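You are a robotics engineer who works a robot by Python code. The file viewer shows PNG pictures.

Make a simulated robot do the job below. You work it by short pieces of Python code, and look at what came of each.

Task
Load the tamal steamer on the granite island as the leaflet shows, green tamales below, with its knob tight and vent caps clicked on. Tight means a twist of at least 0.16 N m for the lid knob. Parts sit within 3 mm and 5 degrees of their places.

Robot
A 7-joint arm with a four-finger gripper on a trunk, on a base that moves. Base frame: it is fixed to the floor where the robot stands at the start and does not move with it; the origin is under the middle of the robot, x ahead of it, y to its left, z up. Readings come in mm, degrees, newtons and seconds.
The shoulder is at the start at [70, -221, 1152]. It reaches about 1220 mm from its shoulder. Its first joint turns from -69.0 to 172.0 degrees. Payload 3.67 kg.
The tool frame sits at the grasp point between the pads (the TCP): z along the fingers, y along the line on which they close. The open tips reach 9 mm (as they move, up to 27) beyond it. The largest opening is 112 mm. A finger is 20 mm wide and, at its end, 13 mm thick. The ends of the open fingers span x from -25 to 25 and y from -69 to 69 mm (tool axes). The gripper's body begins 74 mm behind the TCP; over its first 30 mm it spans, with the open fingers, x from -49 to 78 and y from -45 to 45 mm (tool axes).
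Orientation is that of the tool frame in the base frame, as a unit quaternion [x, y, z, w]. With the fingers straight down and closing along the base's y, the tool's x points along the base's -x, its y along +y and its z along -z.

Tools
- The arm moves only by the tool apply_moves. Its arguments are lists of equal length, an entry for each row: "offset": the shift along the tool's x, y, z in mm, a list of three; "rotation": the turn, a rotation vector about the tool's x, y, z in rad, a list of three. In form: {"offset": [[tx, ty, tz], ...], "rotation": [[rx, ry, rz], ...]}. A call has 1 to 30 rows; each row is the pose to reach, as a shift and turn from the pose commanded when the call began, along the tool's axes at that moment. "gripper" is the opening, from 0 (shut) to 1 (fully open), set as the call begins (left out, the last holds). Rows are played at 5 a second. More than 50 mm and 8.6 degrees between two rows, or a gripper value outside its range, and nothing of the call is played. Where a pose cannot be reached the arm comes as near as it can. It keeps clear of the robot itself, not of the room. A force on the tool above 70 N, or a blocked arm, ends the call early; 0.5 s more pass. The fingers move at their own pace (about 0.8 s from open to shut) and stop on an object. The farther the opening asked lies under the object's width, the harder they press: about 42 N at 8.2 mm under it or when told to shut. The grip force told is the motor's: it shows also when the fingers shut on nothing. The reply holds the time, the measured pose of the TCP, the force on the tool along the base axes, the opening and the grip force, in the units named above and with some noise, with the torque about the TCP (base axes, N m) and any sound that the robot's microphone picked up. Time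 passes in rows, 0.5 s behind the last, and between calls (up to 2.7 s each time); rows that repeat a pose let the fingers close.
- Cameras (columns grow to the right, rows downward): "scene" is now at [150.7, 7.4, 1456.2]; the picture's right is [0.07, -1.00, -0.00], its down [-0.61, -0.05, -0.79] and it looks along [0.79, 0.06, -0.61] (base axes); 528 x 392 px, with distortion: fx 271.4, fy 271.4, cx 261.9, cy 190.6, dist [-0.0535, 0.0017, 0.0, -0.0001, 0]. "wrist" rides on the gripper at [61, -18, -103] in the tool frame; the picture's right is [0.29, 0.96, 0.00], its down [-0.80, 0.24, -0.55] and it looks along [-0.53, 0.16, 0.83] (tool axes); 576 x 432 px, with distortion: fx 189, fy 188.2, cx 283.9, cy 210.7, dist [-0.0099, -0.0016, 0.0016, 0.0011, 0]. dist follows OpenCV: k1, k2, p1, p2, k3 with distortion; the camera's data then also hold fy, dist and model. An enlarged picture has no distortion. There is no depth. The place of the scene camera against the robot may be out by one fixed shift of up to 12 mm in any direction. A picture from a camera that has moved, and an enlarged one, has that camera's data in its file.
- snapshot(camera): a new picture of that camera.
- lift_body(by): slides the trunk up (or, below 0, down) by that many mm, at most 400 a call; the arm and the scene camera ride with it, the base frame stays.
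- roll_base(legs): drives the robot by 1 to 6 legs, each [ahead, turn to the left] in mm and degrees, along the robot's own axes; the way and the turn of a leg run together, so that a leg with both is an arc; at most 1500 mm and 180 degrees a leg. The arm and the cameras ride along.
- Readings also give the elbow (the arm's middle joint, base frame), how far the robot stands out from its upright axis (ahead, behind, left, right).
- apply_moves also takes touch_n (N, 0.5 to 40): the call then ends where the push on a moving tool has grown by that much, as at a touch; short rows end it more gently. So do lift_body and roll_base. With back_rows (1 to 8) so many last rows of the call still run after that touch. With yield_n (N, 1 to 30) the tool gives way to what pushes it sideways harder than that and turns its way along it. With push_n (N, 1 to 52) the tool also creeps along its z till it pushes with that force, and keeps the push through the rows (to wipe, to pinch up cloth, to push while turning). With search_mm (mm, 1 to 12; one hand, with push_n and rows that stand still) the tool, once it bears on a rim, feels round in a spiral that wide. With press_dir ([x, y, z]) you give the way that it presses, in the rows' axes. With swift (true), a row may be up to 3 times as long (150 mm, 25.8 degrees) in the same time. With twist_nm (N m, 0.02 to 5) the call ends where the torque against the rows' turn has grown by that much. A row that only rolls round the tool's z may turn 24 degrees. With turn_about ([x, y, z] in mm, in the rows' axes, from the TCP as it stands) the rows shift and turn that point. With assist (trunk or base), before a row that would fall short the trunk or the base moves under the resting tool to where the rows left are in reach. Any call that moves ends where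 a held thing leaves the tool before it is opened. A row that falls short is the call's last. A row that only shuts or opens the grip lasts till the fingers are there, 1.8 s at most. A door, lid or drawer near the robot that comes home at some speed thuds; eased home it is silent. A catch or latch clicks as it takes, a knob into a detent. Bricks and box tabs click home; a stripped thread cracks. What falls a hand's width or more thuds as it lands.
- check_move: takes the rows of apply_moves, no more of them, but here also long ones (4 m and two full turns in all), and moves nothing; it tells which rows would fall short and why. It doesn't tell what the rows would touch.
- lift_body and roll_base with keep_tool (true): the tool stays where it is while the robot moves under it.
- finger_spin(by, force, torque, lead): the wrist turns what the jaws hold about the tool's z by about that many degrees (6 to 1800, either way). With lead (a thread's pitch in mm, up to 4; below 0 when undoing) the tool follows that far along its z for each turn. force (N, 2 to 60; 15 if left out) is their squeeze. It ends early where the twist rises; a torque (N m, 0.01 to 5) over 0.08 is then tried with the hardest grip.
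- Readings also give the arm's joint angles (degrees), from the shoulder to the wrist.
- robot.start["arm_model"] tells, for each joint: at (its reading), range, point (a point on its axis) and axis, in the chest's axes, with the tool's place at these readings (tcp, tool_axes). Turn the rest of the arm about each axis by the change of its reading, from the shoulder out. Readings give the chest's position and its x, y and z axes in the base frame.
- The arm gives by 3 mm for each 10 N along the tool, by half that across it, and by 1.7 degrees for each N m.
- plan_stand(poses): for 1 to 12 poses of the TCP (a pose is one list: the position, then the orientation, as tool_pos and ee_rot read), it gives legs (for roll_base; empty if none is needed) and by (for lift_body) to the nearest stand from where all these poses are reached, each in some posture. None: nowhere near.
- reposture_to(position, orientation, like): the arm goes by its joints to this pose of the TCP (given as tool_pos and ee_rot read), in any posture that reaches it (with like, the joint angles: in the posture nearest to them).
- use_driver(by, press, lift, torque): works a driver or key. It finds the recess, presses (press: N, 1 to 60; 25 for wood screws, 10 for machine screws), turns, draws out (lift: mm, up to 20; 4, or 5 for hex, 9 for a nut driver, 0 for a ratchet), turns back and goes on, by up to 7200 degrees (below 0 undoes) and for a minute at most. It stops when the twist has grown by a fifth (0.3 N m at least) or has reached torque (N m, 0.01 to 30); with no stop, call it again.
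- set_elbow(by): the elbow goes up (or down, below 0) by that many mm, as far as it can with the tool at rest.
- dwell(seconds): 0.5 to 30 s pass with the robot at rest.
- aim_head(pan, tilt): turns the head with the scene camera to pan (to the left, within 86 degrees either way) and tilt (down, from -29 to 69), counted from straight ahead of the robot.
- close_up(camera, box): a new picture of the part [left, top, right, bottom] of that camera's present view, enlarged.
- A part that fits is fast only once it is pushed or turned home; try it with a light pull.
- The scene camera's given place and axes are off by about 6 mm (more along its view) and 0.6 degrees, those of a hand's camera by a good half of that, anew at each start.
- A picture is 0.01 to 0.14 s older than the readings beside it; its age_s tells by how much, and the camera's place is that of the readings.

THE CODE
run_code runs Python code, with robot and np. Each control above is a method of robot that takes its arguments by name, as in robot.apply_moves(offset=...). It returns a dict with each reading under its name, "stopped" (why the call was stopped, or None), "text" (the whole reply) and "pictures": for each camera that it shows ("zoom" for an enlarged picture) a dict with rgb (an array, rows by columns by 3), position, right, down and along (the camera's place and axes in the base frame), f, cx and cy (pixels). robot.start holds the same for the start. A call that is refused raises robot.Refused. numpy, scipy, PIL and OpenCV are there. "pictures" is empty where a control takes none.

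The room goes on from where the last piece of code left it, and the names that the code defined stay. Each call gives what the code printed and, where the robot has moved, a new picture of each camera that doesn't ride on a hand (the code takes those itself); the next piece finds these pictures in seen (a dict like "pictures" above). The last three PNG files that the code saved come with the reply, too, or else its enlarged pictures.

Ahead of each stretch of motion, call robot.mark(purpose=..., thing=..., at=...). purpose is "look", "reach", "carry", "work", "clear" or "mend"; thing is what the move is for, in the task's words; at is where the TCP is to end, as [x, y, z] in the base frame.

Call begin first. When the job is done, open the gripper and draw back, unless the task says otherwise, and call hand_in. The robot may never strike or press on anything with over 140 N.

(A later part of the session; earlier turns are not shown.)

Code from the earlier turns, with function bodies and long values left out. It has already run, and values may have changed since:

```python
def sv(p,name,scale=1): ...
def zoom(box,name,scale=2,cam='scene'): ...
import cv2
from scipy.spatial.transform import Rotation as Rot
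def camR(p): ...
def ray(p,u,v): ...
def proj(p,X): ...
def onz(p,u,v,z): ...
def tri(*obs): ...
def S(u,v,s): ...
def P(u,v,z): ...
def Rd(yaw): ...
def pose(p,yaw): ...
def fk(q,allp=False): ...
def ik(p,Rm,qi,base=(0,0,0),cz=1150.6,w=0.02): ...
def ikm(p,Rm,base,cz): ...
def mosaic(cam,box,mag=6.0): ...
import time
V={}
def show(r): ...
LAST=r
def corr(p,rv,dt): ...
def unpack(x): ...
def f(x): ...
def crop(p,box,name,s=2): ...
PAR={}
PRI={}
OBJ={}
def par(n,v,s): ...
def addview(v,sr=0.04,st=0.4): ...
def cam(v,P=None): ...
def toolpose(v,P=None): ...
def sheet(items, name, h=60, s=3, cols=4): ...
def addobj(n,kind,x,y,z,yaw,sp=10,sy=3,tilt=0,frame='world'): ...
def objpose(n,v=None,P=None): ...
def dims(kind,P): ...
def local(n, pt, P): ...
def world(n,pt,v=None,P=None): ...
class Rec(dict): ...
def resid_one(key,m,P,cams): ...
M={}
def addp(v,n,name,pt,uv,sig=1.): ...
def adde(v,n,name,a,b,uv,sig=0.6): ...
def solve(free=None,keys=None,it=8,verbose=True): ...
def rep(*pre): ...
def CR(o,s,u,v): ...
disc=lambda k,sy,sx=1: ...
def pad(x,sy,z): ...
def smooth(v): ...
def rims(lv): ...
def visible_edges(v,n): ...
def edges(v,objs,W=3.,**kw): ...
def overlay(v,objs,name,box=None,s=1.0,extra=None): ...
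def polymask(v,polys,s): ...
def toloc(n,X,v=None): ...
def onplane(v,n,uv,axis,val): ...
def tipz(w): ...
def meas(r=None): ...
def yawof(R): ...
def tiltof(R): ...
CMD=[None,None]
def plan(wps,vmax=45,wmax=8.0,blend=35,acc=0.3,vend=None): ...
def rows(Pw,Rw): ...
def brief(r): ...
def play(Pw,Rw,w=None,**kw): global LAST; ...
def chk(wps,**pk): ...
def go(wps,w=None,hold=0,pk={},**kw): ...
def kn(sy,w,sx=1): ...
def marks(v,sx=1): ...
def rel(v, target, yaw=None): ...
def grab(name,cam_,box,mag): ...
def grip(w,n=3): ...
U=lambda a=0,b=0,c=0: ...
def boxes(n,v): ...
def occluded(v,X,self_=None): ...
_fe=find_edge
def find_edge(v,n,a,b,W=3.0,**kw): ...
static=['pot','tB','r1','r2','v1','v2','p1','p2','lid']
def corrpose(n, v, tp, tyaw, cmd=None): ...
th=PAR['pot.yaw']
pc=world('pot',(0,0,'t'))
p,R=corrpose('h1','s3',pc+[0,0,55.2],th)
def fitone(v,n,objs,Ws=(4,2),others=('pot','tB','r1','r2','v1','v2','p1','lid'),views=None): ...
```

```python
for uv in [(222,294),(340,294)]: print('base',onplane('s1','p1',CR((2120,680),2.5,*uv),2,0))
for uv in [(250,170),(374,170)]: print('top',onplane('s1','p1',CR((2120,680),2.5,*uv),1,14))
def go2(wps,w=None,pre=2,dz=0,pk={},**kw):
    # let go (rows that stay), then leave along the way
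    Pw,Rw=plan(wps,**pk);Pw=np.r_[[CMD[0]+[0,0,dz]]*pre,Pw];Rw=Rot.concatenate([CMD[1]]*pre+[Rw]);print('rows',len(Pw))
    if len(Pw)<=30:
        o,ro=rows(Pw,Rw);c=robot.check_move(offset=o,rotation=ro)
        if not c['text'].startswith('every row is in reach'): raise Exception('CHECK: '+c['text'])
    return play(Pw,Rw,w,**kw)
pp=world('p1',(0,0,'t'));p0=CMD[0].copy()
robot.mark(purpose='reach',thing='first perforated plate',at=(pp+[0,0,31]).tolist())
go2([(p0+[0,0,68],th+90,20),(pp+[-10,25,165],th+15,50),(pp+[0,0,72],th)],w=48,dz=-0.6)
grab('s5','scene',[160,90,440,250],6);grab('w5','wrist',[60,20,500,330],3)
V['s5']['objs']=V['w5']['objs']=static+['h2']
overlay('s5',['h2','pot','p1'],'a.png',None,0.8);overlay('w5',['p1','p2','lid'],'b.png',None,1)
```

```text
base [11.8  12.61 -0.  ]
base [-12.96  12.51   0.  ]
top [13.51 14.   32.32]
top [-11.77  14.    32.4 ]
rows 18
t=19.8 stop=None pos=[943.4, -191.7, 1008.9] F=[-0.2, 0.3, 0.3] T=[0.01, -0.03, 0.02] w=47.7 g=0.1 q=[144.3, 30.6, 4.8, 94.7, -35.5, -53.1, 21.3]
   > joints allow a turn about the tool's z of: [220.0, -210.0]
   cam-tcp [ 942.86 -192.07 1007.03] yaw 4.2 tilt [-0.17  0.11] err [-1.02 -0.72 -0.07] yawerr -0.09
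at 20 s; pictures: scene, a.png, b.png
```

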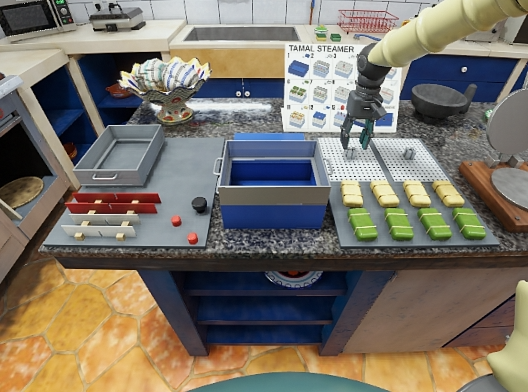

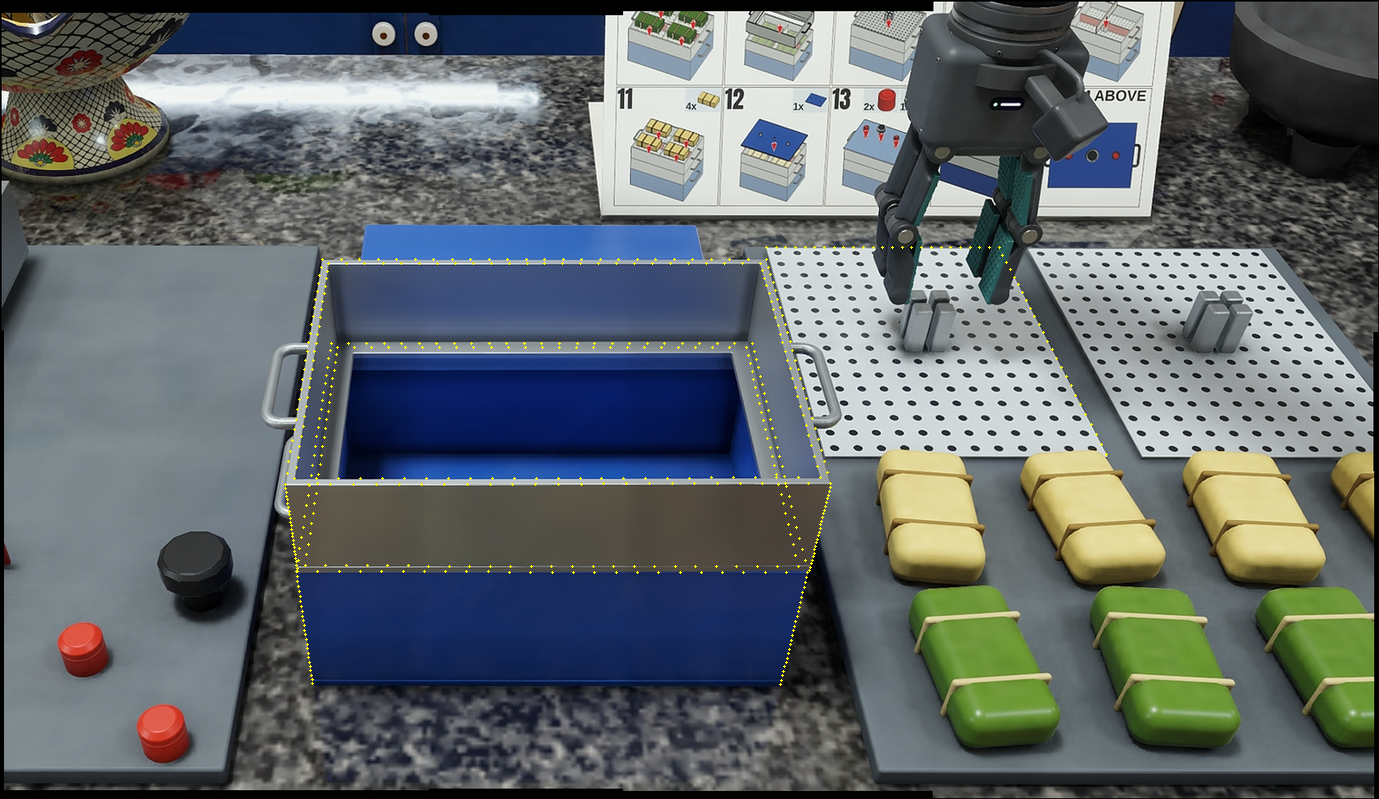

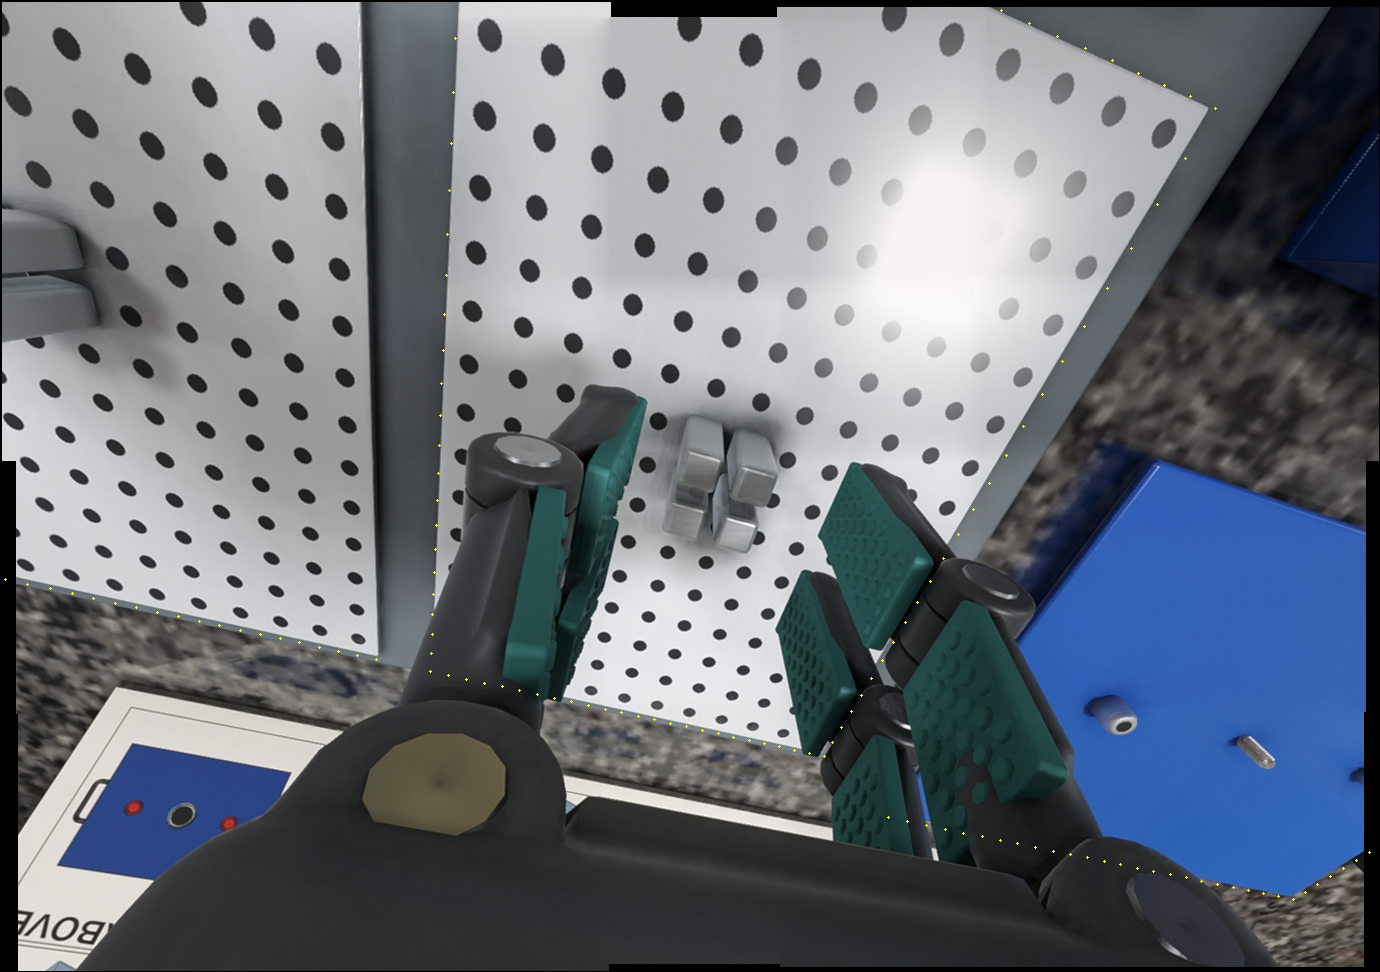

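```python
def blobs(v):
    if 'blobs' in V[v]: return V[v]['blobs']
    g=cv2.cvtColor(V[v]['rgb'],cv2.COLOR_RGB2GRAY).astype(np.float32)
    k=41 if v[0]=='w' else 21
    bg=cv2.morphologyEx(g,cv2.MORPH_CLOSE,cv2.getStructuringElement(cv2.MORPH_ELLIPSE,(k,k)))
    d=(bg-g)/(bg+1);m=((d>0.33)&(bg>70)).astype(np.uint8)
    n,lab,st,ce=cv2.connectedComponentsWithStats(m);out=[]
    for i in range(1,n):
        if 12<st[i,4]<1500 and st[i,4]>0.45*st[i,2]*st[i,3] and max(st[i,2:4])<3.5*min(st[i,2:4]): out.append((*ce[i],st[i,4]))
    V[v]['blobs']=np.array(out);return V[v]['blobs']
def backplate(v,n):
    b=blobs(v);c=cam(v);R,t=objpose(n,v)
    d=np.c_[(b[:,0]-c['cx'])/c['f'],(b[:,1]-c['cy'])/c['f'],np.ones(len(b))]@camR(c).T@R;o=R.T@(c['position']-t)
    s=-o[2]/d[:,2];X=o+d*s[:,None];ok=(s>0)&(abs(X[:,0])<86)&(abs(X[:,1])<116)
    area=b[:,2]*(s/c['f'])**2/(abs(d[:,2]))
    return X[ok],b[ok],area[ok]
X,b,ar=backplate('w5','p1');print(np.sort(X[:,0]).round(0));print(np.sort(X[:,1]).round(0));print(np.percentile(ar,[10,50,90]))
X,b,ar=backplate('s1','p1');print(np.unique(X[:,0].round(0)));print(np.unique(X[:,1].round(0)));print(np.percentile(ar,[10,50,90]))
```

```text
[-80. -78. -78. -77. -77. -77. -77. -77. -77. -77. -64. -64. -64. -64. -64. -63. -59. -50. -50. -50. -50. -50. -50. -43. -36. -36. -36. -36. -36. -29. -22.
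 -22. -22. -22. -22. -22. -22. -22. -22. -22. -22. -22. -22. -22. -22.  -8.  -8.  -8.  -8.  -8.  -8.  -8.  -8.  -8.  -8.  -8.  -8.   5.   5.   6.   6.   6.
   6.   6.   6.   6.   6.   6.   6.  10.  18.  20.  20.  20.  20.  20.  20.  20.  20.  20.  20.  34.  34.  34.  34.  34.  34.  34.  34.  34.  34.  34.  34.
  40.  40.  46.  48.  48.  48.  48.  48.  48.  60.  62.  62.  62.  62.  63.  76.  76.  76.  76.  76.  76.  76.  76.  79.]
[-105. -105. -105. -105. -105. -105. -105.  -94.  -92.  -91.  -91.  -91.  -91.  -91.  -91.  -77.  -77.  -77.  -77.  -77.  -77.  -63.  -63.  -63.  -63.  -63.
  -62.  -54.  -49.  -49.  -49.  -49.  -49.  -49.  -48.  -41.  -35.  -35.  -35.  -35.  -35.  -35.  -29.  -22.  -21.  -21.  -14.   -7.   -6.   -6.   -6.   -4.
    8.    8.    8.    8.    8.    8.    8.    9.   22.   22.   22.   22.   22.   22.   22.   22.   22.   22.   22.   22.   36.   36.   36.   36.   36.   36.
   36.   36.   36.   36.   36.   36.   50.   50.   50.   50.   50.   50.   50.   50.   64.   64.   64.   64.   64.   64.   64.   64.   78.   79.   79.   79.
   79.   79.   79.   79.   93.   93.   93.   93.  107.  107.  107.  107.  107.]
[14.92 21.48 22.04]
[-78. -64. -63. -50. -49. -36. -35. -22. -21.  -7.   7.  21.  35.  49.  63.  77.  78.]
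[-107.  -93.  -92.  -78.  -64.  -50.  -49.  -35.  -21.   -7.   -6.    8.   22.   36.   37.   51.   65.   79.   80.   94.  108.]
[21.89 23.2  24.05]
at 20 s; pictures: none, as the robot has not moved
```

```python
par('plate.pu',14,0.5);par('plate.pv',14.2,0.5)
def hole(i,j): return lambda P:((i-5.5)*P['plate.pu'],(j-7.5)*P['plate.pv'],0)
def holes(v,n,tol=3.5,nmax=24):
    M.pop((v,n,'holes'),None)
    X,b,ar=backplate(v,n)
    if len(X)==0: return 0
    i=np.round(X[:,0]/PAR['plate.pu']+5.5);j=np.round(X[:,1]/PAR['plate.pv']+7.5)
    e=np.c_[X[:,0]-(i-5.5)*PAR['plate.pu'],X[:,1]-(j-7.5)*PAR['plate.pv']]
    ok=(np.linalg.norm(e,axis=1)<tol)&(ar>18)&(ar<27)&(i>=0)&(i<12)&(j>=0)&(j<16)
    if 'objs' in V[v] and ok.any():
        R,t=objpose(n,v);ok&=~occluded(v,(X+[0,0,0.5])@R.T+t,n)
    idx=np.where(ok)[0]
    if len(idx)<4: return 0
    sel=[idx[0]]
    while len(sel)<min(nmax,len(idx)):
        dd=np.min(np.linalg.norm(X[idx][:,None]-X[sel][None],axis=2),axis=1);sel.append(idx[dd.argmax()])
    M[(v,n,'holes')]=dict(type='p',pts=[hole(i[k],j[k]) for k in sel],uv=b[sel,:2],sig=0.8);return len(idx)
for v in('s0','s1','s5','w0','w1','w5'): print(v,[holes(v,n) for n in('p1','p2')])
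for k in list(M):
    if k[0]=='s4' and k[1]=='pot' and 't' in k[2] and 'b' not in k[2]: M.pop(k)
solve(it=5)
addobj('t1','tier',738,48.2,1059.3,th,sp=5,sy=1,tilt=1)
V['s5']['objs']=V['w5']['objs']=static+['t1']
for k in list(M):
    if k[1] in('p1','p2') and k[2].startswith('pt'): M.pop(k)
PRI['plate.W']=(168,3);PAR['plate.W']=167.5
for W in(3,2):
    edges('s5',['t1','p1','p2','lid'],W);edges('w5',['p1','p2','lid'],W+1)
    solve(it=5)
rep('cs','cw','plate','w5','s5','p1','p2','t1','pot','lid')
it=[('s5',*proj(cam('s5'),world('g',q,'s5'))[0]) for q in marks('s5')];sheet(it,'a.png',h=20,s=8)
overlay('w5',['p1','p2','lid'],'b.png',None,1,extra=[world('p1',lambda P:(a,b,32)) for a in(-8,8) for b in(-8,8)])
```

```text
s0 [174, 170]
s1 [180, 177]
s5 [147, 172]
w0 [50, 163]
w1 [37, 0]
w5 [84, 74]
n 1416 median|r| 0.19
  bad (('s1', 'tA', 'pttANR'), [-4.7, 0.4])
n 1426 median|r| 0.19
  bad (('s1', 'tA', 'pttANR'), [-4.7, 0.4])
n 1426 median|r| 0.19
  bad (('s1', 'tA', 'pttANR'), [-4.7, 0.4])
cs rx=-0.13(0.02) ry=0.16(0.04) rz=-0.13(0.03) x=-5.06(0.48) y=1.32(0.62) z=-1.31(0.72)
cw rx=0.05(0.03) ry=-0.21(0.03) rz=-0.09(0.03) x=-3.56(0.12) y=0.77(0.44) z=3.51(0.67)
plate L=229.07(0.22) W=168.93(0.18) pu=14.12(0.01) pv=14.35(0.01)
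w5 rx=-0.04(0.03) ry=-0.02(0.03) rz=-0.06(0.03) x=-0.11(0.32) y=0.70(0.28) z=-0.86(0.28)
s5 rx=0.00(0.02) ry=0.01(0.02) rz=-0.00(0.02) x=-0.02(0.32) y=0.03(0.33) z=-0.08(0.34) trx=0.00(-1.00) try=0.00(-1.00) trz=0.00(-1.00) tx=0.00(-1.00) ty=0.00(-1.00) tz=0.00(-1.00)
p1 x=944.29(0.41) y=-192.03(0.32) z=933.99(0.77) yaw=94.24(0.04)
p2 x=958.35(0.48) y=-381.55(0.42) z=933.94(0.79) yaw=94.25(0.05)
t1 x=737.70(0.55) y=48.31(0.27) z=1059.66(0.82) yaw=4.63(0.08) rx=0.02(0.09) ry=-0.00(0.08)
pot t=3.84(0.06) H=82.96(1.45) x=737.94(0.32) y=48.50(0.22) z=1003.74(0.76) yaw=4.26(0.04)
lid L=245.65(0.31) W=185.43(0.91) x=977.41(0.56) y=66.19(0.26) z=934.36(0.81) yaw=4.31(0.07)
at 20 s; pictures: a.png, b.png
```

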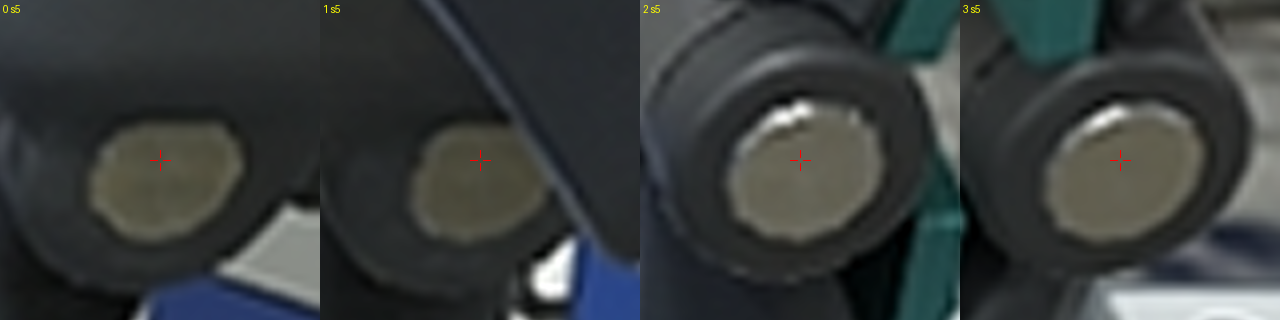

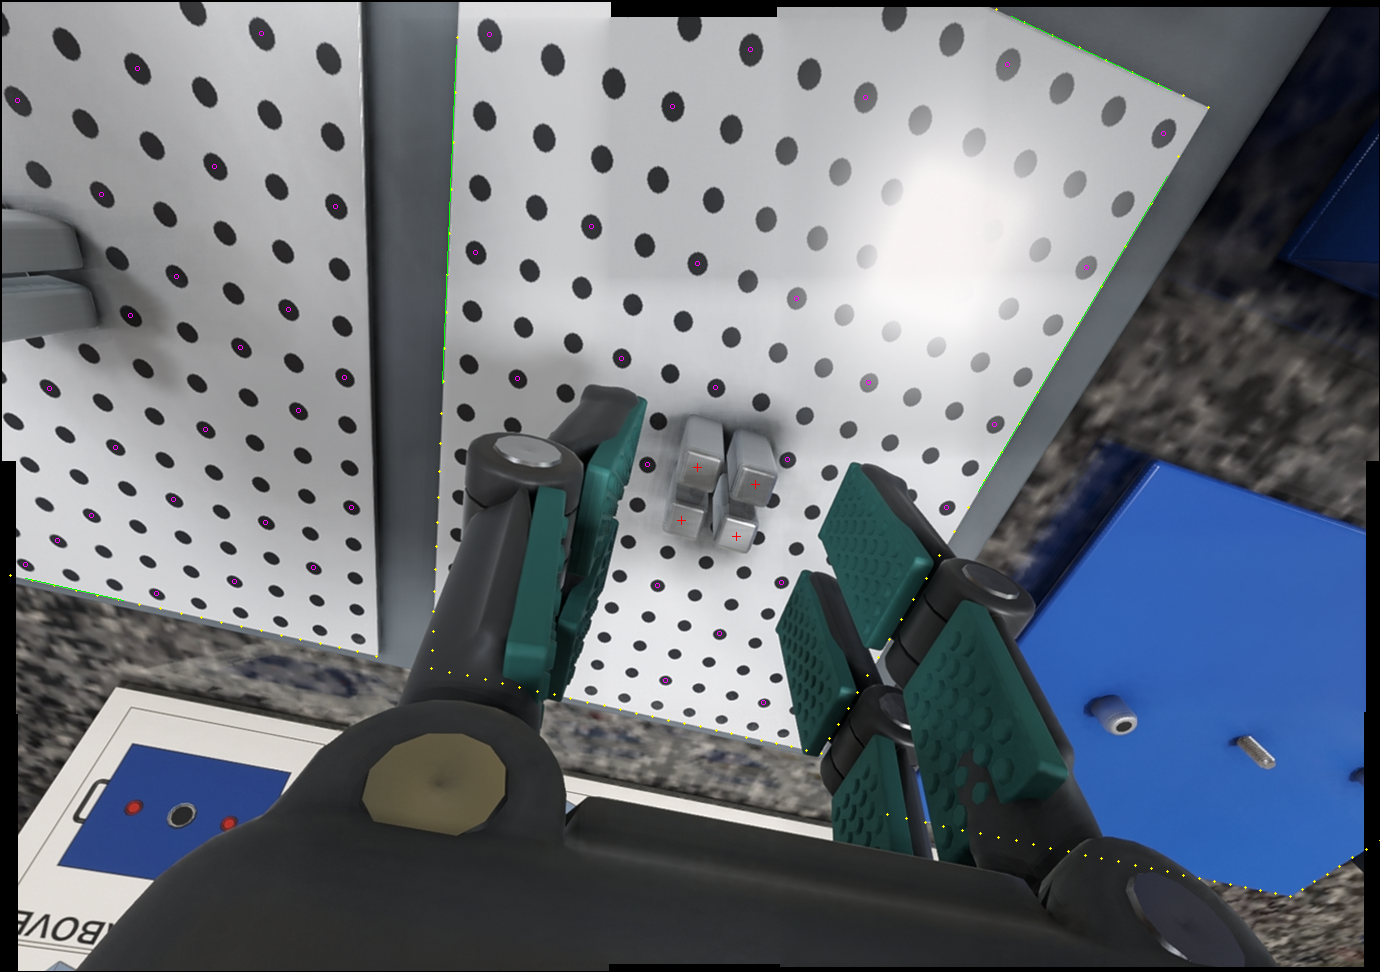

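```python
for (v,u,w_),d,q,i in zip(it,[(6,17),None,(6,16),(4,16)],marks('s5'),range(4)):
    if d: addp(v,'g','m%d'%i,q,(u+d[0]/8,w_+d[1]/8),0.6)
pp=world('p1',(0,0,'t'))
p,R=rel('w5',pp+[0,0,32],PAR['p1.yaw']-90);print(p,yawof(R),tiltof(R))
go([(p,R)],pk=dict(vmax=20,acc=0.5))
r=grip(0,1)
```

```text
[ 945.09 -191.22  964.91] 4.2971967981135615 [ 0.2  -0.05]
rows 4
t=21.0 stop=None pos=[944.0, -190.8, 966.5] F=[1.0, 0.6, 0.6] T=[0.01, -0.01, 0.02] w=47.7 g=0.1 q=[140.9, 30.9, 5.1, 95.0, -36.8, -49.7, 22.2]
   > joints allow a turn about the tool's z of: [220.0, -210.0]
   cam-tcp [ 943.22 -190.37  967.56] yaw 4.2 tilt [-0.28  0.13] err [-1.86  0.84  2.65] yawerr -0.1
t=21.6 stop=None pos=[943.9, -190.7, 966.1] F=[0.3, -0.1, -0.2] T=[-0.04, 0.06, 0.03] w=26.1 g=41.7 q=[140.9, 30.9, 5.0, 95.0, -36.8, -49.7, 22.2]
   > mean force: [0.16, -0.09, 0.51]
   > joints allow a turn about the tool's z of: [220.0, -210.0]
   cam-tcp [ 943.2  -190.31  967.12] yaw 4.18 tilt [-0.34  0.15] err [-1.89  0.91  2.2 ] yawerr -0.12
at 22 s; pictures: scene
```

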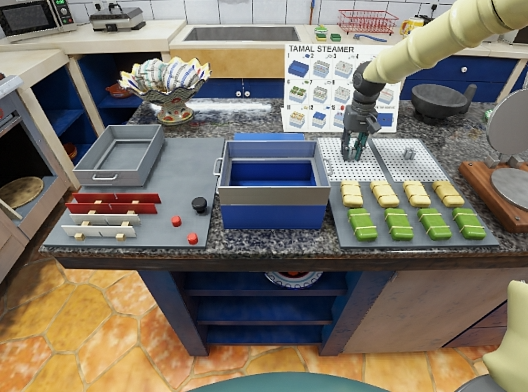

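```python
ERR=[np.zeros(3)]
def play(Pw,Rw,w=None,**kw):
    global LAST
    for i in range(0,len(Pw),30):
        o,ro=rows(Pw[i:i+30],Rw[i:i+30]);start=CMD[0].copy()
        if w is not None: kw['gripper']=float(np.clip(w/112,0,1))
        r=robot.apply_moves(offset=o,rotation=ro,**kw);LAST=r
        CMD[0],CMD[1]=Pw[i:i+30][-1].copy(),Rw[i:i+30][-1]
        brief(r);p,R=meas();p=(p+np.array(r['tool_pos']))/2
        print('   tcp',p,'yaw',round(yawof(R),2),'tilt',tiltof(R),'err',p-CMD[0],'yawerr',round(yawof(R)-yawof(CMD[1]),2))
        if r['stopped']:
            Q=np.r_[[start],Pw[i:i+30]];D=np.concatenate([np.linspace(Q[k],Q[k+1],50) for k in range(len(Q)-1)])
            k=np.linalg.norm(D-(p-ERR[0]),axis=1).argmin();CMD[0]=D[k];CMD[1]=Rw[i:i+30][min(k//50,len(Q)-2)];print('   commanded now',CMD[0]);break
        if kw.get('push_n') or kw.get('yield_n'): CMD[0]=p-ERR[0];print('   commanded reset');break
        if np.linalg.norm(r['force'])<6: ERR[0]=p-CMD[0]
    return r
t1=world('t1',(0,0,'t'));y1=PAR['t1.yaw'];p0=CMD[0].copy()
robot.mark(purpose='carry',thing='first perforated plate',at=(t1+[0,0,-17]).tolist())
go([(p0+[0,0,60],th,20),(p0+[-12,5,155],th+8,40),(t1+[20,-25,62],y1+80,25),(t1+[1,0,47],y1+90)],pk=dict(vmax=40,wmax=7.5,acc=0.25))
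grab('s6','scene',[160,90,360,250],6);grab('w6','wrist',[0,0,576,330],3)
addobj('h3','plate',*(t1+[0,0,15]),y1,sp=5,sy=1,tilt=2)
static=['pot','t1','tB','r1','r2','v1','v2','p2','lid']
V['s6']['objs']=V['w6']['objs']=static+['h3']
print(holes('w6','h3',5),holes('s6','h3',5))
solve(free=lambda k:k.startswith('h3.'),keys=[k for k in M if k[1]=='h3'])
print(holes('w6','h3',2),holes('s6','h3',2))
fitone('s6','h3',V['s6']['objs'],others=('t1','pot','r1','r2','v1','lid'),views=['s6','w6'],Ws=(3,2));rep('w6','t1')
overlay('s6',['h3','t1'],'a.png',None,1.0);overlay('w6',['h3','t1'],'b.png',None,0.7)
```

```text
rows 18
t=25.7 stop=None pos=[738.1, 48.9, 1107.3] F=[0.2, 0.0, -1.3] T=[-0.02, 0.0, 0.02] w=26.1 g=41.4 q=[149.9, 29.4, 34.0, 115.2, -46.3, -61.6, -29.7]
   > joints allow a turn about the tool's z of: [200.0, -160.0]
   tcp [ 737.98   49.03 1107.37] yaw 94.87 tilt [-0.35  0.  ] err [-0.71  0.71  0.71] yawerr 0.25
82 156
n 96 median|r| 1.31
  bad (('w6', 'h3', 'holes'), [-0.3, -1.9, 0.1, 3.8])
  bad (('s6', 'h3', 'holes'), [-2.1, 3.0, -3.6, -0.1])
82 118
n 128 median|r| 0.25
  bad (('s6', 'h3', "((-1, 1, 't'), (1, 1, 't'))"), [-6.1, -4.2])
n 130 median|r| 0.2
h3 x=739.04(0.23) y=48.94(0.10) z=1076.11(0.20) yaw=4.83(0.03) rx=-0.21(0.05) ry=0.35(0.05)
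w6 rx=0.03(0.03) ry=-0.05(0.02) rz=0.02(0.03) x=-0.91(0.25) y=-0.30(0.20) z=-0.84(0.16)
t1 x=737.70(0.55) y=48.31(0.27) z=1059.66(0.82) yaw=4.63(0.08) rx=0.02(0.09) ry=-0.00(0.08)
at 26 s; pictures: scene, a.png, b.png
```

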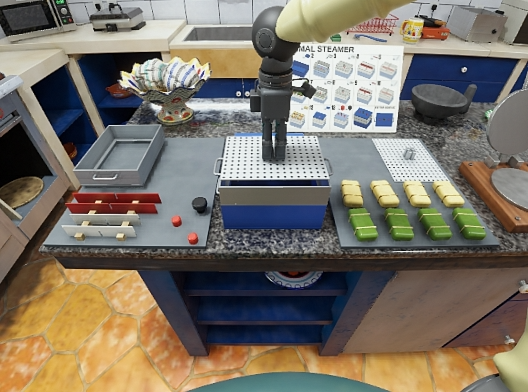

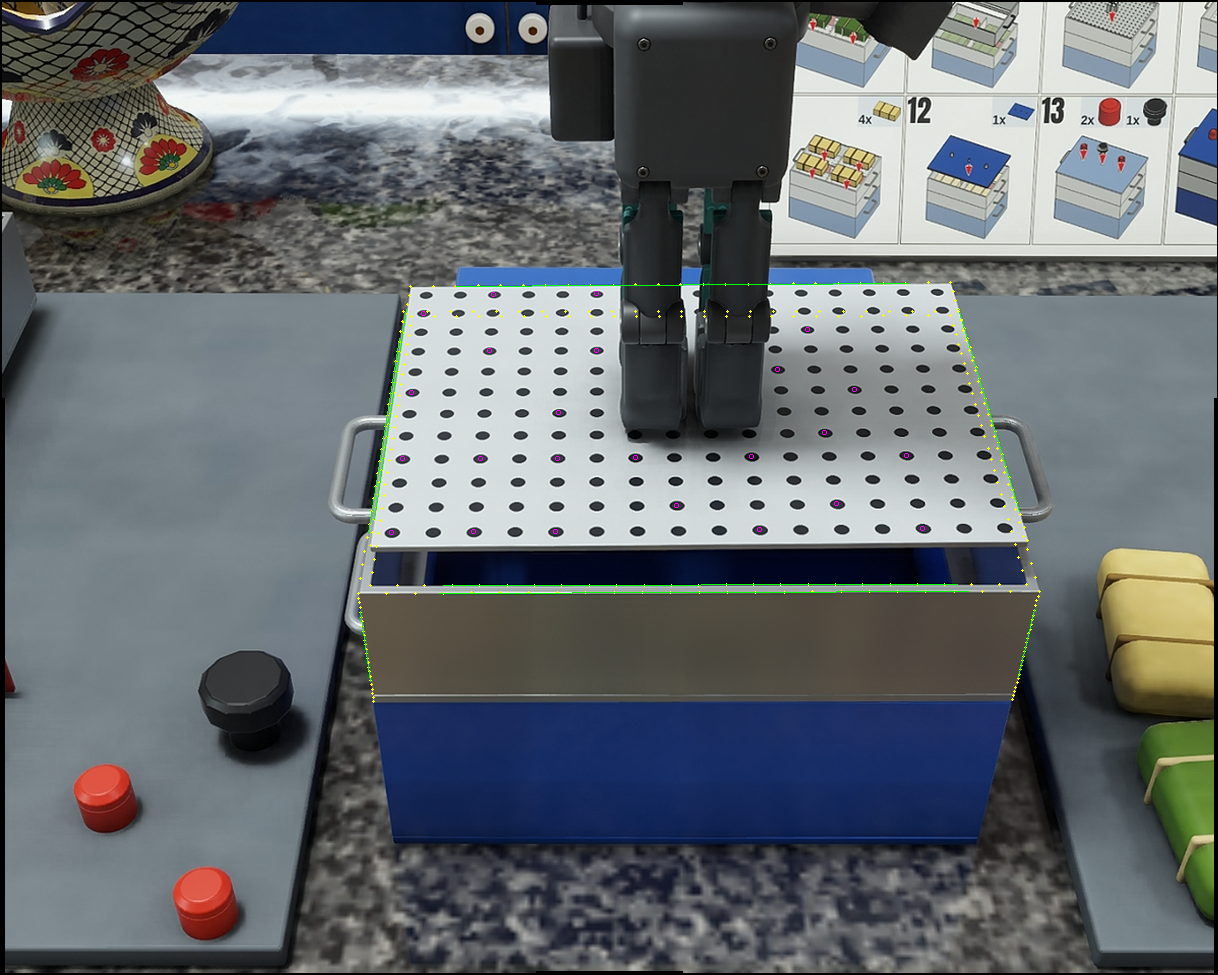

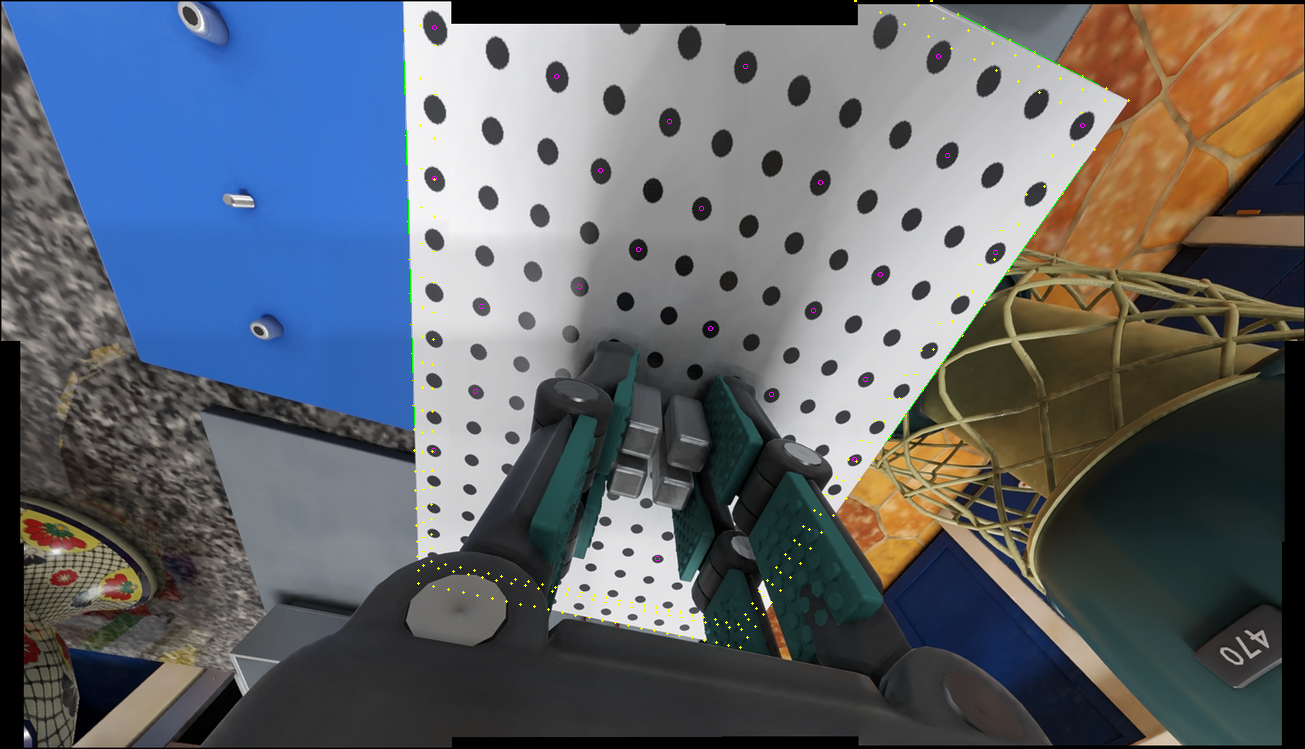

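```python
for k in list(M):
    if k[0]=='s4': M.pop(k)
M.pop(('s1','tA','pttANR'),None)
PRI['t1.rx']=(0,0.03);PRI['t1.ry']=(0,0.03)
t=time.time();solve(it=4);print(time.time()-t);rep('t1','h3','pot','tier')
t1=world('t1',(0,0,'t'));y1=PAR['t1.yaw']
p,R=corrpose('h3','s6',t1+[0,0,-50],y1);print(p,yawof(R),tiltof(R),CMD[0])
r=go([(p+[0,0,60],R,2),(p+[0,0,-3],R)],pk=dict(vmax=5,wmax=1,acc=0.7),touch_n=3)
```

```text
n 1528 median|r| 0.2
6.532986164093018
t1 x=737.30(0.42) y=48.24(0.21) z=1059.78(0.79) yaw=4.64(0.06) rx=0.00(0.03) ry=-0.00(0.03)
h3 x=738.72(0.29) y=48.86(0.20) z=1076.19(0.76) yaw=4.85(0.05) rx=-0.21(0.06) ry=0.35(0.05)
pot t=3.84(0.06) H=82.95(1.45) x=737.57(0.27) y=48.43(0.18) z=1003.90(0.75) yaw=4.29(0.04)
tier t=3.80(0.04) H=55.26(0.34)
[ 737.11   47.57 1040.24] 94.41893879494023 [ 0.24 -0.33] [ 738.7    48.31 1106.66]
rows 15
t=29.2 stop=stopped in row 15: the force on the tool changed by as much as was asked; the commanded pose now lies on the row's line, as far along as the tool got pos=[736.1, 47.7, 1043.0] F=[0.0, -0.7, -1.3] T=[0.0, -0.03, -0.02] w=26.1 g=41.7 q=[146.4, 28.4, 31.4, 118.0, -50.4, -54.5, -26.7]
   > joints allow a turn about the tool's z of: [210.0, -160.0]
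   > stopped in row 15: the force on the tool changed by as much as was asked; the commanded pose now lies on the row's line, as far along as the tool got
   tcp [ 736.28   47.49 1043.36] yaw 94.41 tilt [ 0.06 -0.11] err [-0.83 -0.07  6.12] yawerr -0.01
   commanded now [ 737.11   47.57 1042.7 ]
at 29 s; pictures: scene
```

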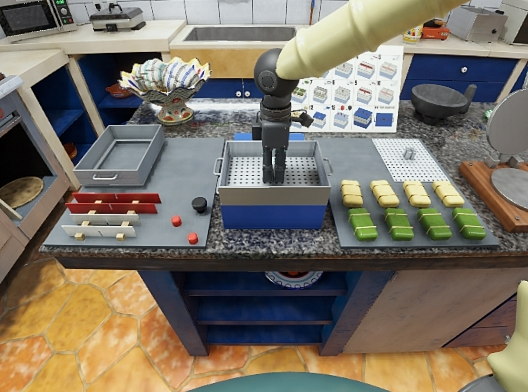

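```python
grab('s7','scene',[190,110,350,240],6);grab('w7','wrist',[100,0,500,300],3)
addobj('h4','plate',*(t1+[0,0,-48]),y1,sp=5,sy=1,tilt=2)
V['s7']['objs']=V['w7']['objs']=static+['h4']
print(holes('w7','h4',5),holes('s7','h4',5))
solve(free=lambda k:k.startswith('h4.'),keys=[k for k in M if k[1]=='h4'])
print(holes('w7','h4',2),holes('s7','h4',2))
for W in(5,2.5):
    edges('w7',['t1'],W);edges('s7',['t1','pot'],2.5)
    solve(free=lambda k:k.split('.')[0] in('h4','w7','s7','t1'),keys=[k for k in M if k[0] in('w7','s7') or k[1]=='t1'])
rep('h4','t1','w7')
overlay('s7',['h4','t1'],'a.png',None,1.0);overlay('w7',['h4','t1'],'b.png',None,0.8)
```

```text
75 88
n 96 median|r| 0.37
75 88
n 158 median|r| 0.19
n 160 median|r| 0.21
h4 x=736.81(0.19) y=46.99(0.11) z=1011.51(0.17) yaw=4.45(0.04) rx=-0.03(0.06) ry=0.09(0.08)
t1 x=737.07(0.18) y=48.21(0.06) z=1059.97(0.15) yaw=4.61(0.04) rx=-0.00(0.03) ry=0.01(0.02)
w7 rx=0.01(0.04) ry=-0.00(0.04) rz=-0.01(0.04) x=-0.19(0.20) y=-0.48(0.17) z=0.18(0.12)
at 29 s; pictures: a.png, b.png
```

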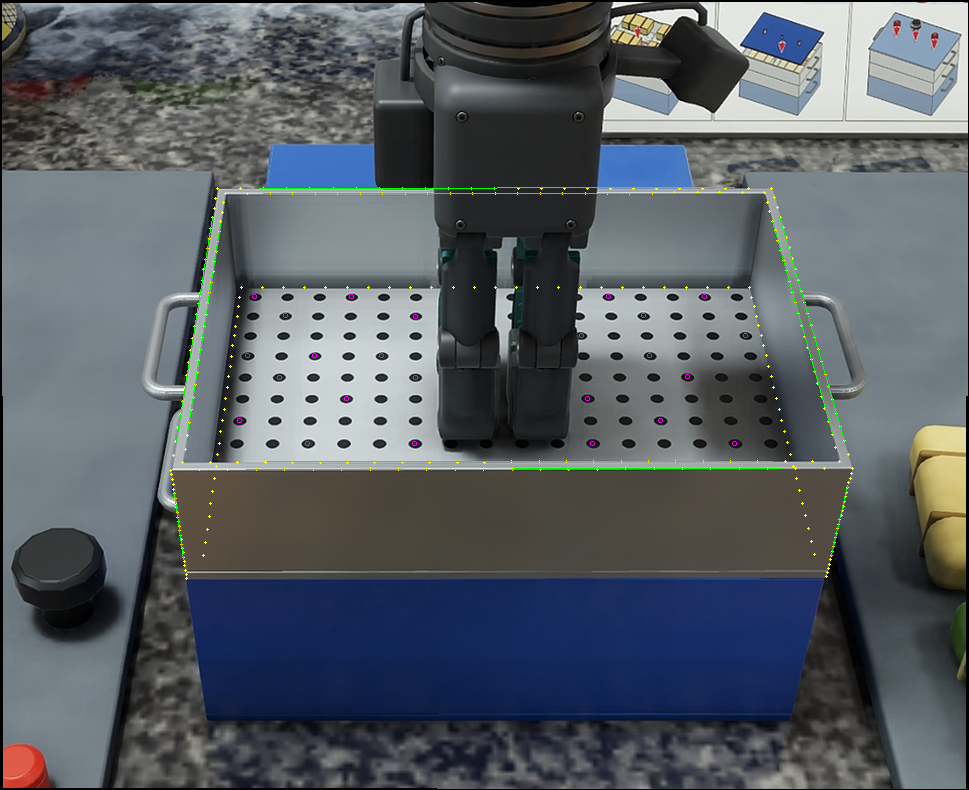

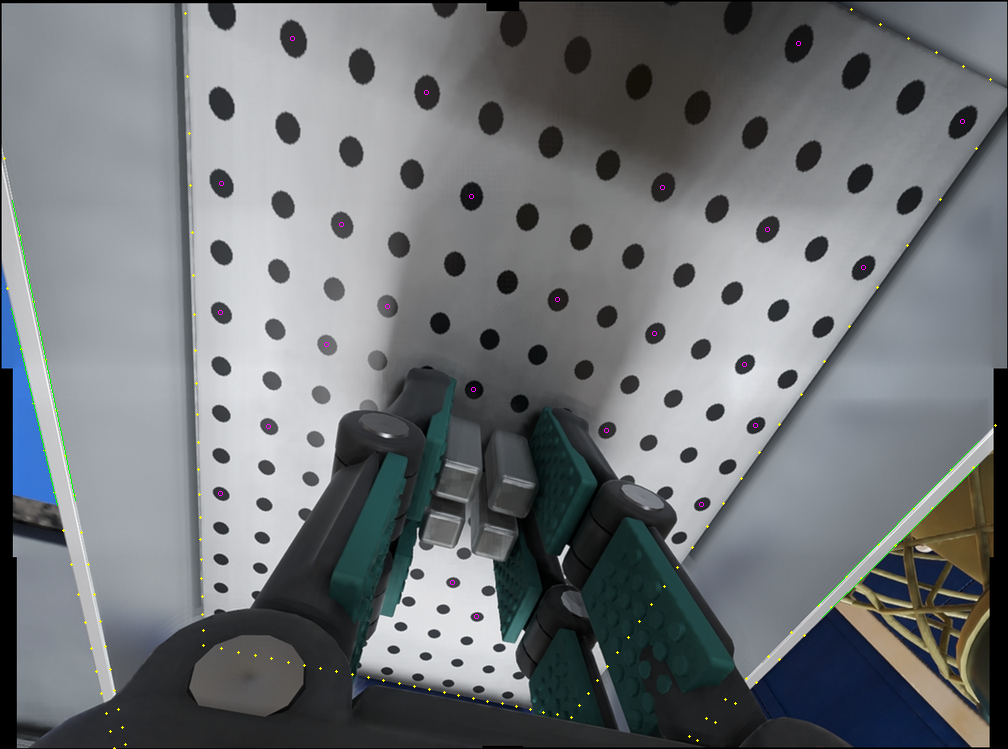

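```python
print('block top',onplane('s1','v2',CR((420,960),2,825,570),0,-2.5),onplane('s1','v2',CR((420,960),2,788,570),0,-2.5),onplane('s1','v2',CR((420,960),2,870,570),0,-2.5),onplane('s1','v2',CR((420,960),2,305,568),0,-2.5))
print('notch red',[onplane('s1','r2',CR((420,960),2,*uv),0,-1.5) for uv in[(675,209),(693,209),(707,272),(727,272)]])
print('notch wht',[onplane('s1','v2',CR((420,960),2,*uv),0,-1.5) for uv in[(549,546),(570,546),(587,605),(608,605)]])
p=CMD[0]+[0.3,1.2,-1.5]
play(np.array([p]),Rot.concatenate([CMD[1]]))
```

```text
block top [ -2.5  -49.02 -23.15] [ -2.5  -41.96 -23.17] [ -2.5  -57.62 -23.13] [ -2.5   50.   -22.81]
notch red [array([-1.5 ,  1.2 ,  0.12]), array([-1.5 , -2.44,  0.13]), array([ -1.5 ,   1.91, -18.59]), array([ -1.5 ,  -2.22, -18.59])]
notch wht [array([ -1.5 ,   1.61, -17.22]), array([ -1.5 ,  -2.38, -17.21]), array([ -1.5 ,   1.89, -35.55]), array([ -1.5 ,  -2.18, -35.54])]
t=29.8 stop=None pos=[736.3, 49.7, 1042.8] F=[0.3, -0.2, 1.6] T=[-0.18, -0.18, 0.01] w=26.1 g=41.0 q=[146.2, 28.1, 31.5, 117.8, -50.3, -54.4, -26.7]
   > joints allow a turn about the tool's z of: [210.0, -160.0]
   tcp [ 736.74   49.95 1043.  ] yaw 94.45 tilt [ 0.03 -0.32] err [-0.66  1.19  1.81] yawerr 0.03
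at 30 s; pictures: scene
```

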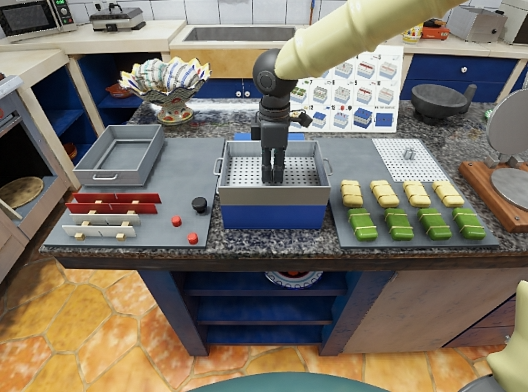

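```python
gR=world('r2',lambda P:(0,43,25.3-18));p0=CMD[0].copy();print(gR)
robot.mark(purpose='reach',thing='first red divider',at=gR.tolist())
go2([(p0+[0,0,72],y1+90,20),(gR+[15,-120,135],th+90,60),(gR+[0,0,38],th+90)],w=37,dz=0.5)
grab('s8','scene',[30,110,350,250],6);grab('w8','wrist',[60,20,500,330],3)
addobj('q1','plate',*(t1+[0,0,-49]),y1,sp=3,sy=1,tilt=0.3)
static=['pot','t1','q1','tB','r1','r2','v1','v2','p2','lid']
V['s8']['objs']=V['w8']['objs']=static
print(holes('s8','q1',3))
for W in(6,2.5):
    edges('w8',['r1','r2','v1','v2','tB'],W);edges('s8',['t1','pot','q1','tB','r1','r2','v1','v2'],2.5)
    solve(free=lambda k:k.split('.')[0] in('q1','w8','s8'),keys=[k for k in M if k[0] in('w8','s8')])
rep('q1','t1','w8','r2')
overlay('s8',['q1','t1','r2'],'a.png',None,0.75);overlay('w8',['r1','r2','v1','v2','tB'],'b.png',None,1)
```

```text
[651.38 491.3  977.18]
rows 17
t=34.6 stop=None pos=[651.1, 491.5, 1014.6] F=[0.1, 0.2, -0.5] T=[0.0, 0.01, -0.04] w=36.5 g=0.1 q=[130.0, -13.0, 49.1, 81.6, -34.2, -59.6, -14.9]
   > joints allow a turn about the tool's z of: [30.0, -170.0]
   tcp [ 651.12  491.03 1014.59] yaw 94.44 tilt [-0.39  0.2 ] err [-0.26 -0.28 -0.59] yawerr 0.16
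115
n 148 median|r| 0.2
  bad (('w8', 'r1', "((-1, -1, 't'), (-1, 1, 't'))"), [6.0, 4.0])
n 148 median|r| 0.21
  bad (('w8', 'r1', "((-1, -1, 't'), (-1, 1, 't'))"), [1.4, 4.3])
q1 x=736.94(0.43) y=49.34(0.11) z=1011.38(0.37) yaw=4.45(0.09) rx=0.03(0.09) ry=0.04(0.12)
t1 x=737.07(0.18) y=48.21(0.06) z=1059.97(0.15) yaw=4.61(0.04) rx=-0.00(0.03) ry=0.01(0.02)
w8 rx=-0.01(0.04) ry=-0.02(0.03) rz=-0.02(0.03) x=-0.19(0.14) y=-0.05(0.21) z=0.34(0.16)
r2 x=654.59(0.52) y=448.42(0.48) z=969.88(0.89) yaw=4.28(0.06)
at 35 s; pictures: scene, a.png, b.png
```

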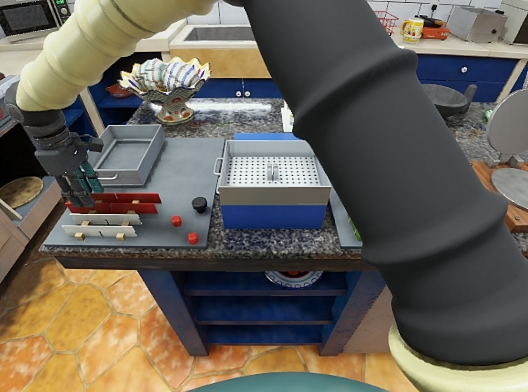

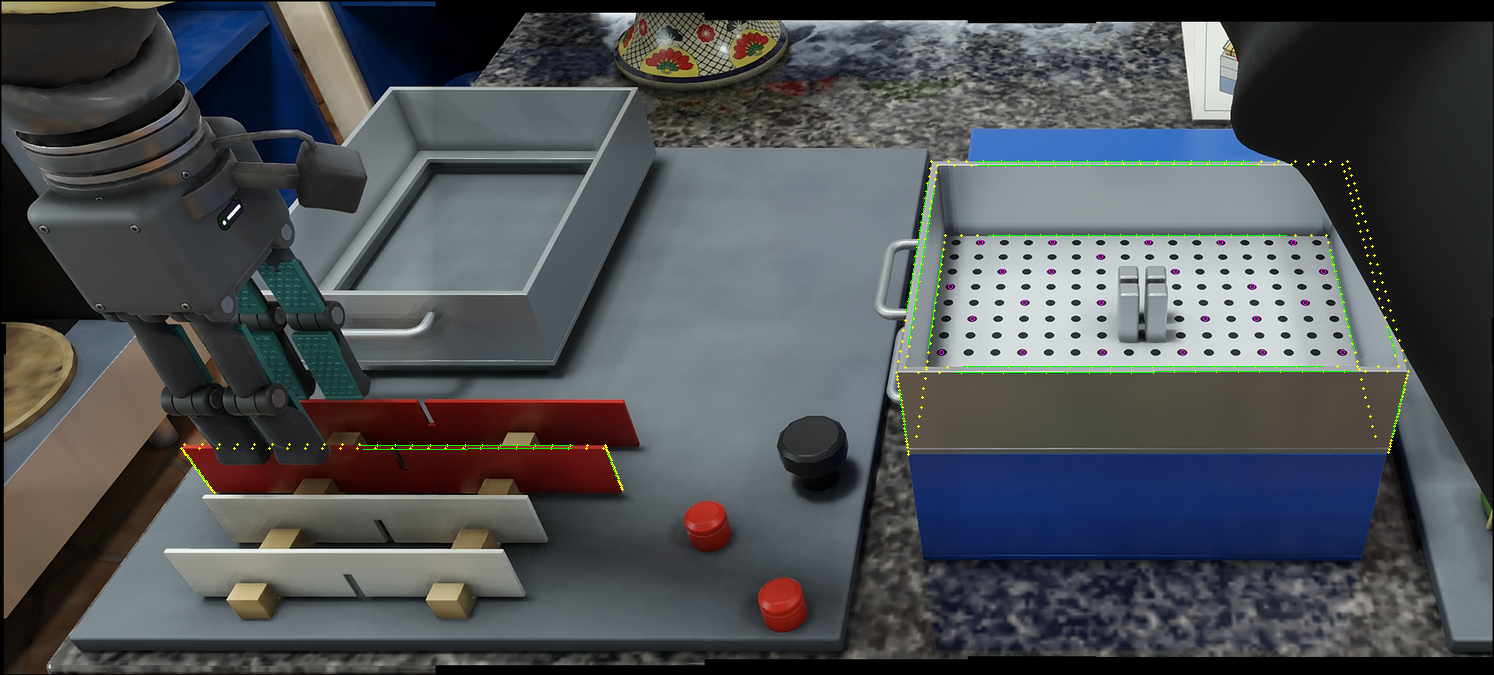

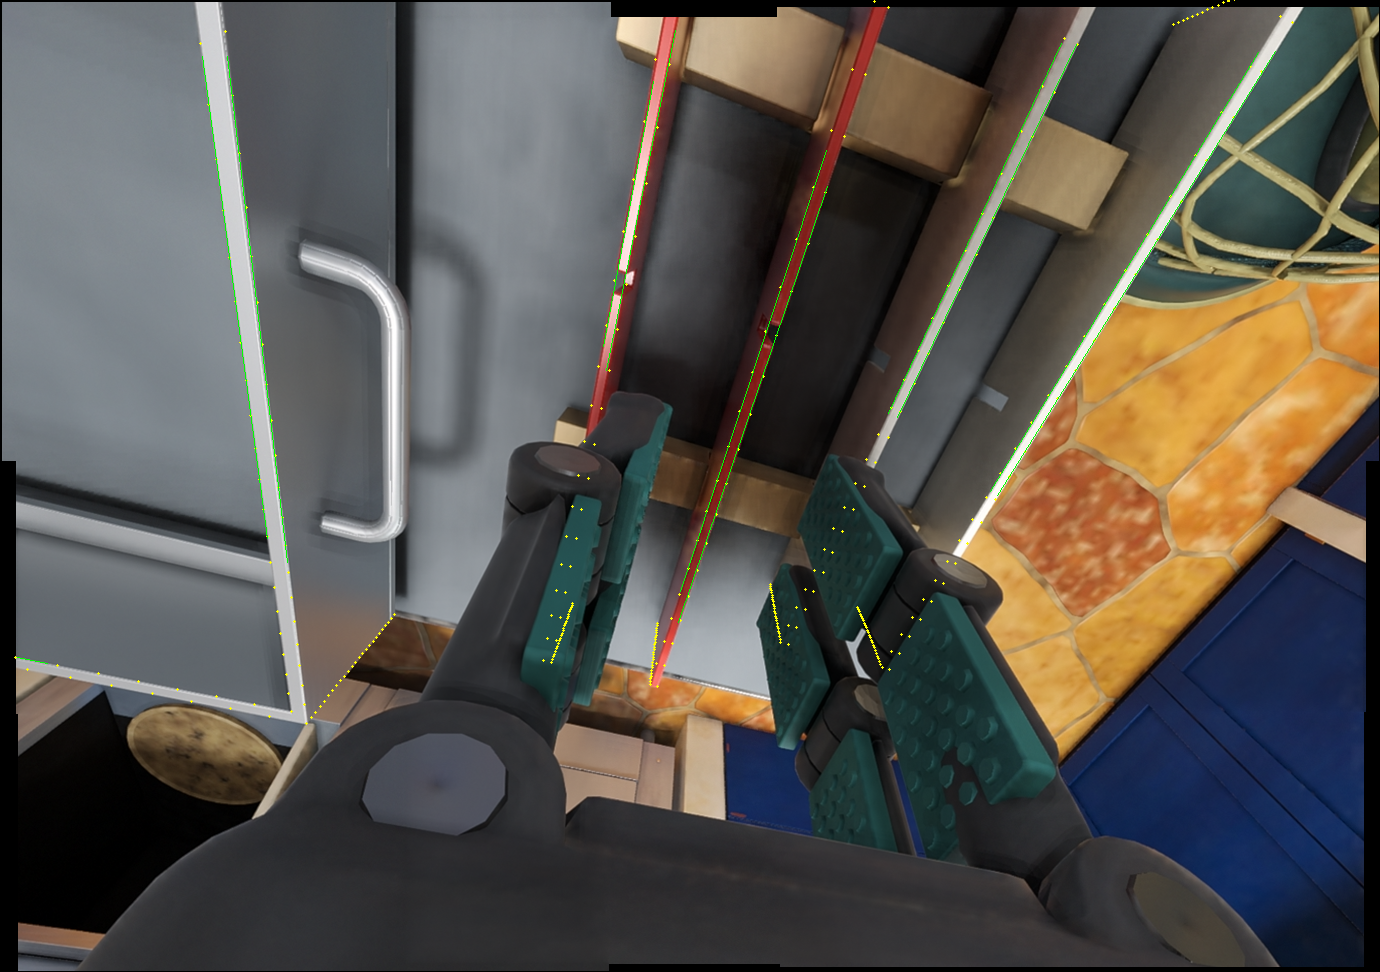

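```python
R_,t_=toolpose('w8');print(t_,tiltof(Rot.from_matrix(R_)),yawof(Rot.from_matrix(R_)))
p,R=rel('w8',gR,PAR['r2.yaw']+90);print(p,yawof(R),tiltof(R))
go([(p,R)],w=20,pk=dict(vmax=15,acc=0.5))
r=grip(0,1)
```

```text
[ 651.29  490.79 1014.28] [-0.37  0.19] 94.45549657371552
[651.47 491.82 978.08] 94.11001380768049 [ 0.37 -0.19]
rows 4
t=35.8 stop=None pos=[652.2, 491.6, 978.1] F=[0.2, 0.2, -0.6] T=[-0.01, -0.05, 0.0] w=19.7 g=0.1 q=[128.5, -14.1, 47.2, 82.6, -35.0, -55.7, -13.7]
   > joints allow a turn about the tool's z of: [30.0, -170.0]
   tcp [652.34 491.43 978.  ] yaw 93.83 tilt [ 0.2  -0.29] err [ 0.87 -0.39 -0.08] yawerr -0.28
t=36.6 stop=None pos=[652.3, 491.6, 977.9] F=[-0.2, -0.2, 0.9] T=[0.02, 0.0, -0.04] w=3.0 g=38.0 q=[128.5, -14.0, 47.2, 82.6, -35.0, -55.6, -13.7]
   > mean force: [-0.04, -0.16, 0.09]
   > joints allow a turn about the tool's z of: [30.0, -170.0]
   tcp [652.45 491.46 977.82] yaw 93.83 tilt [ 0.24 -0.3 ] err [ 0.98 -0.36 -0.26] yawerr -0.28
at 37 s; pictures: scene
```

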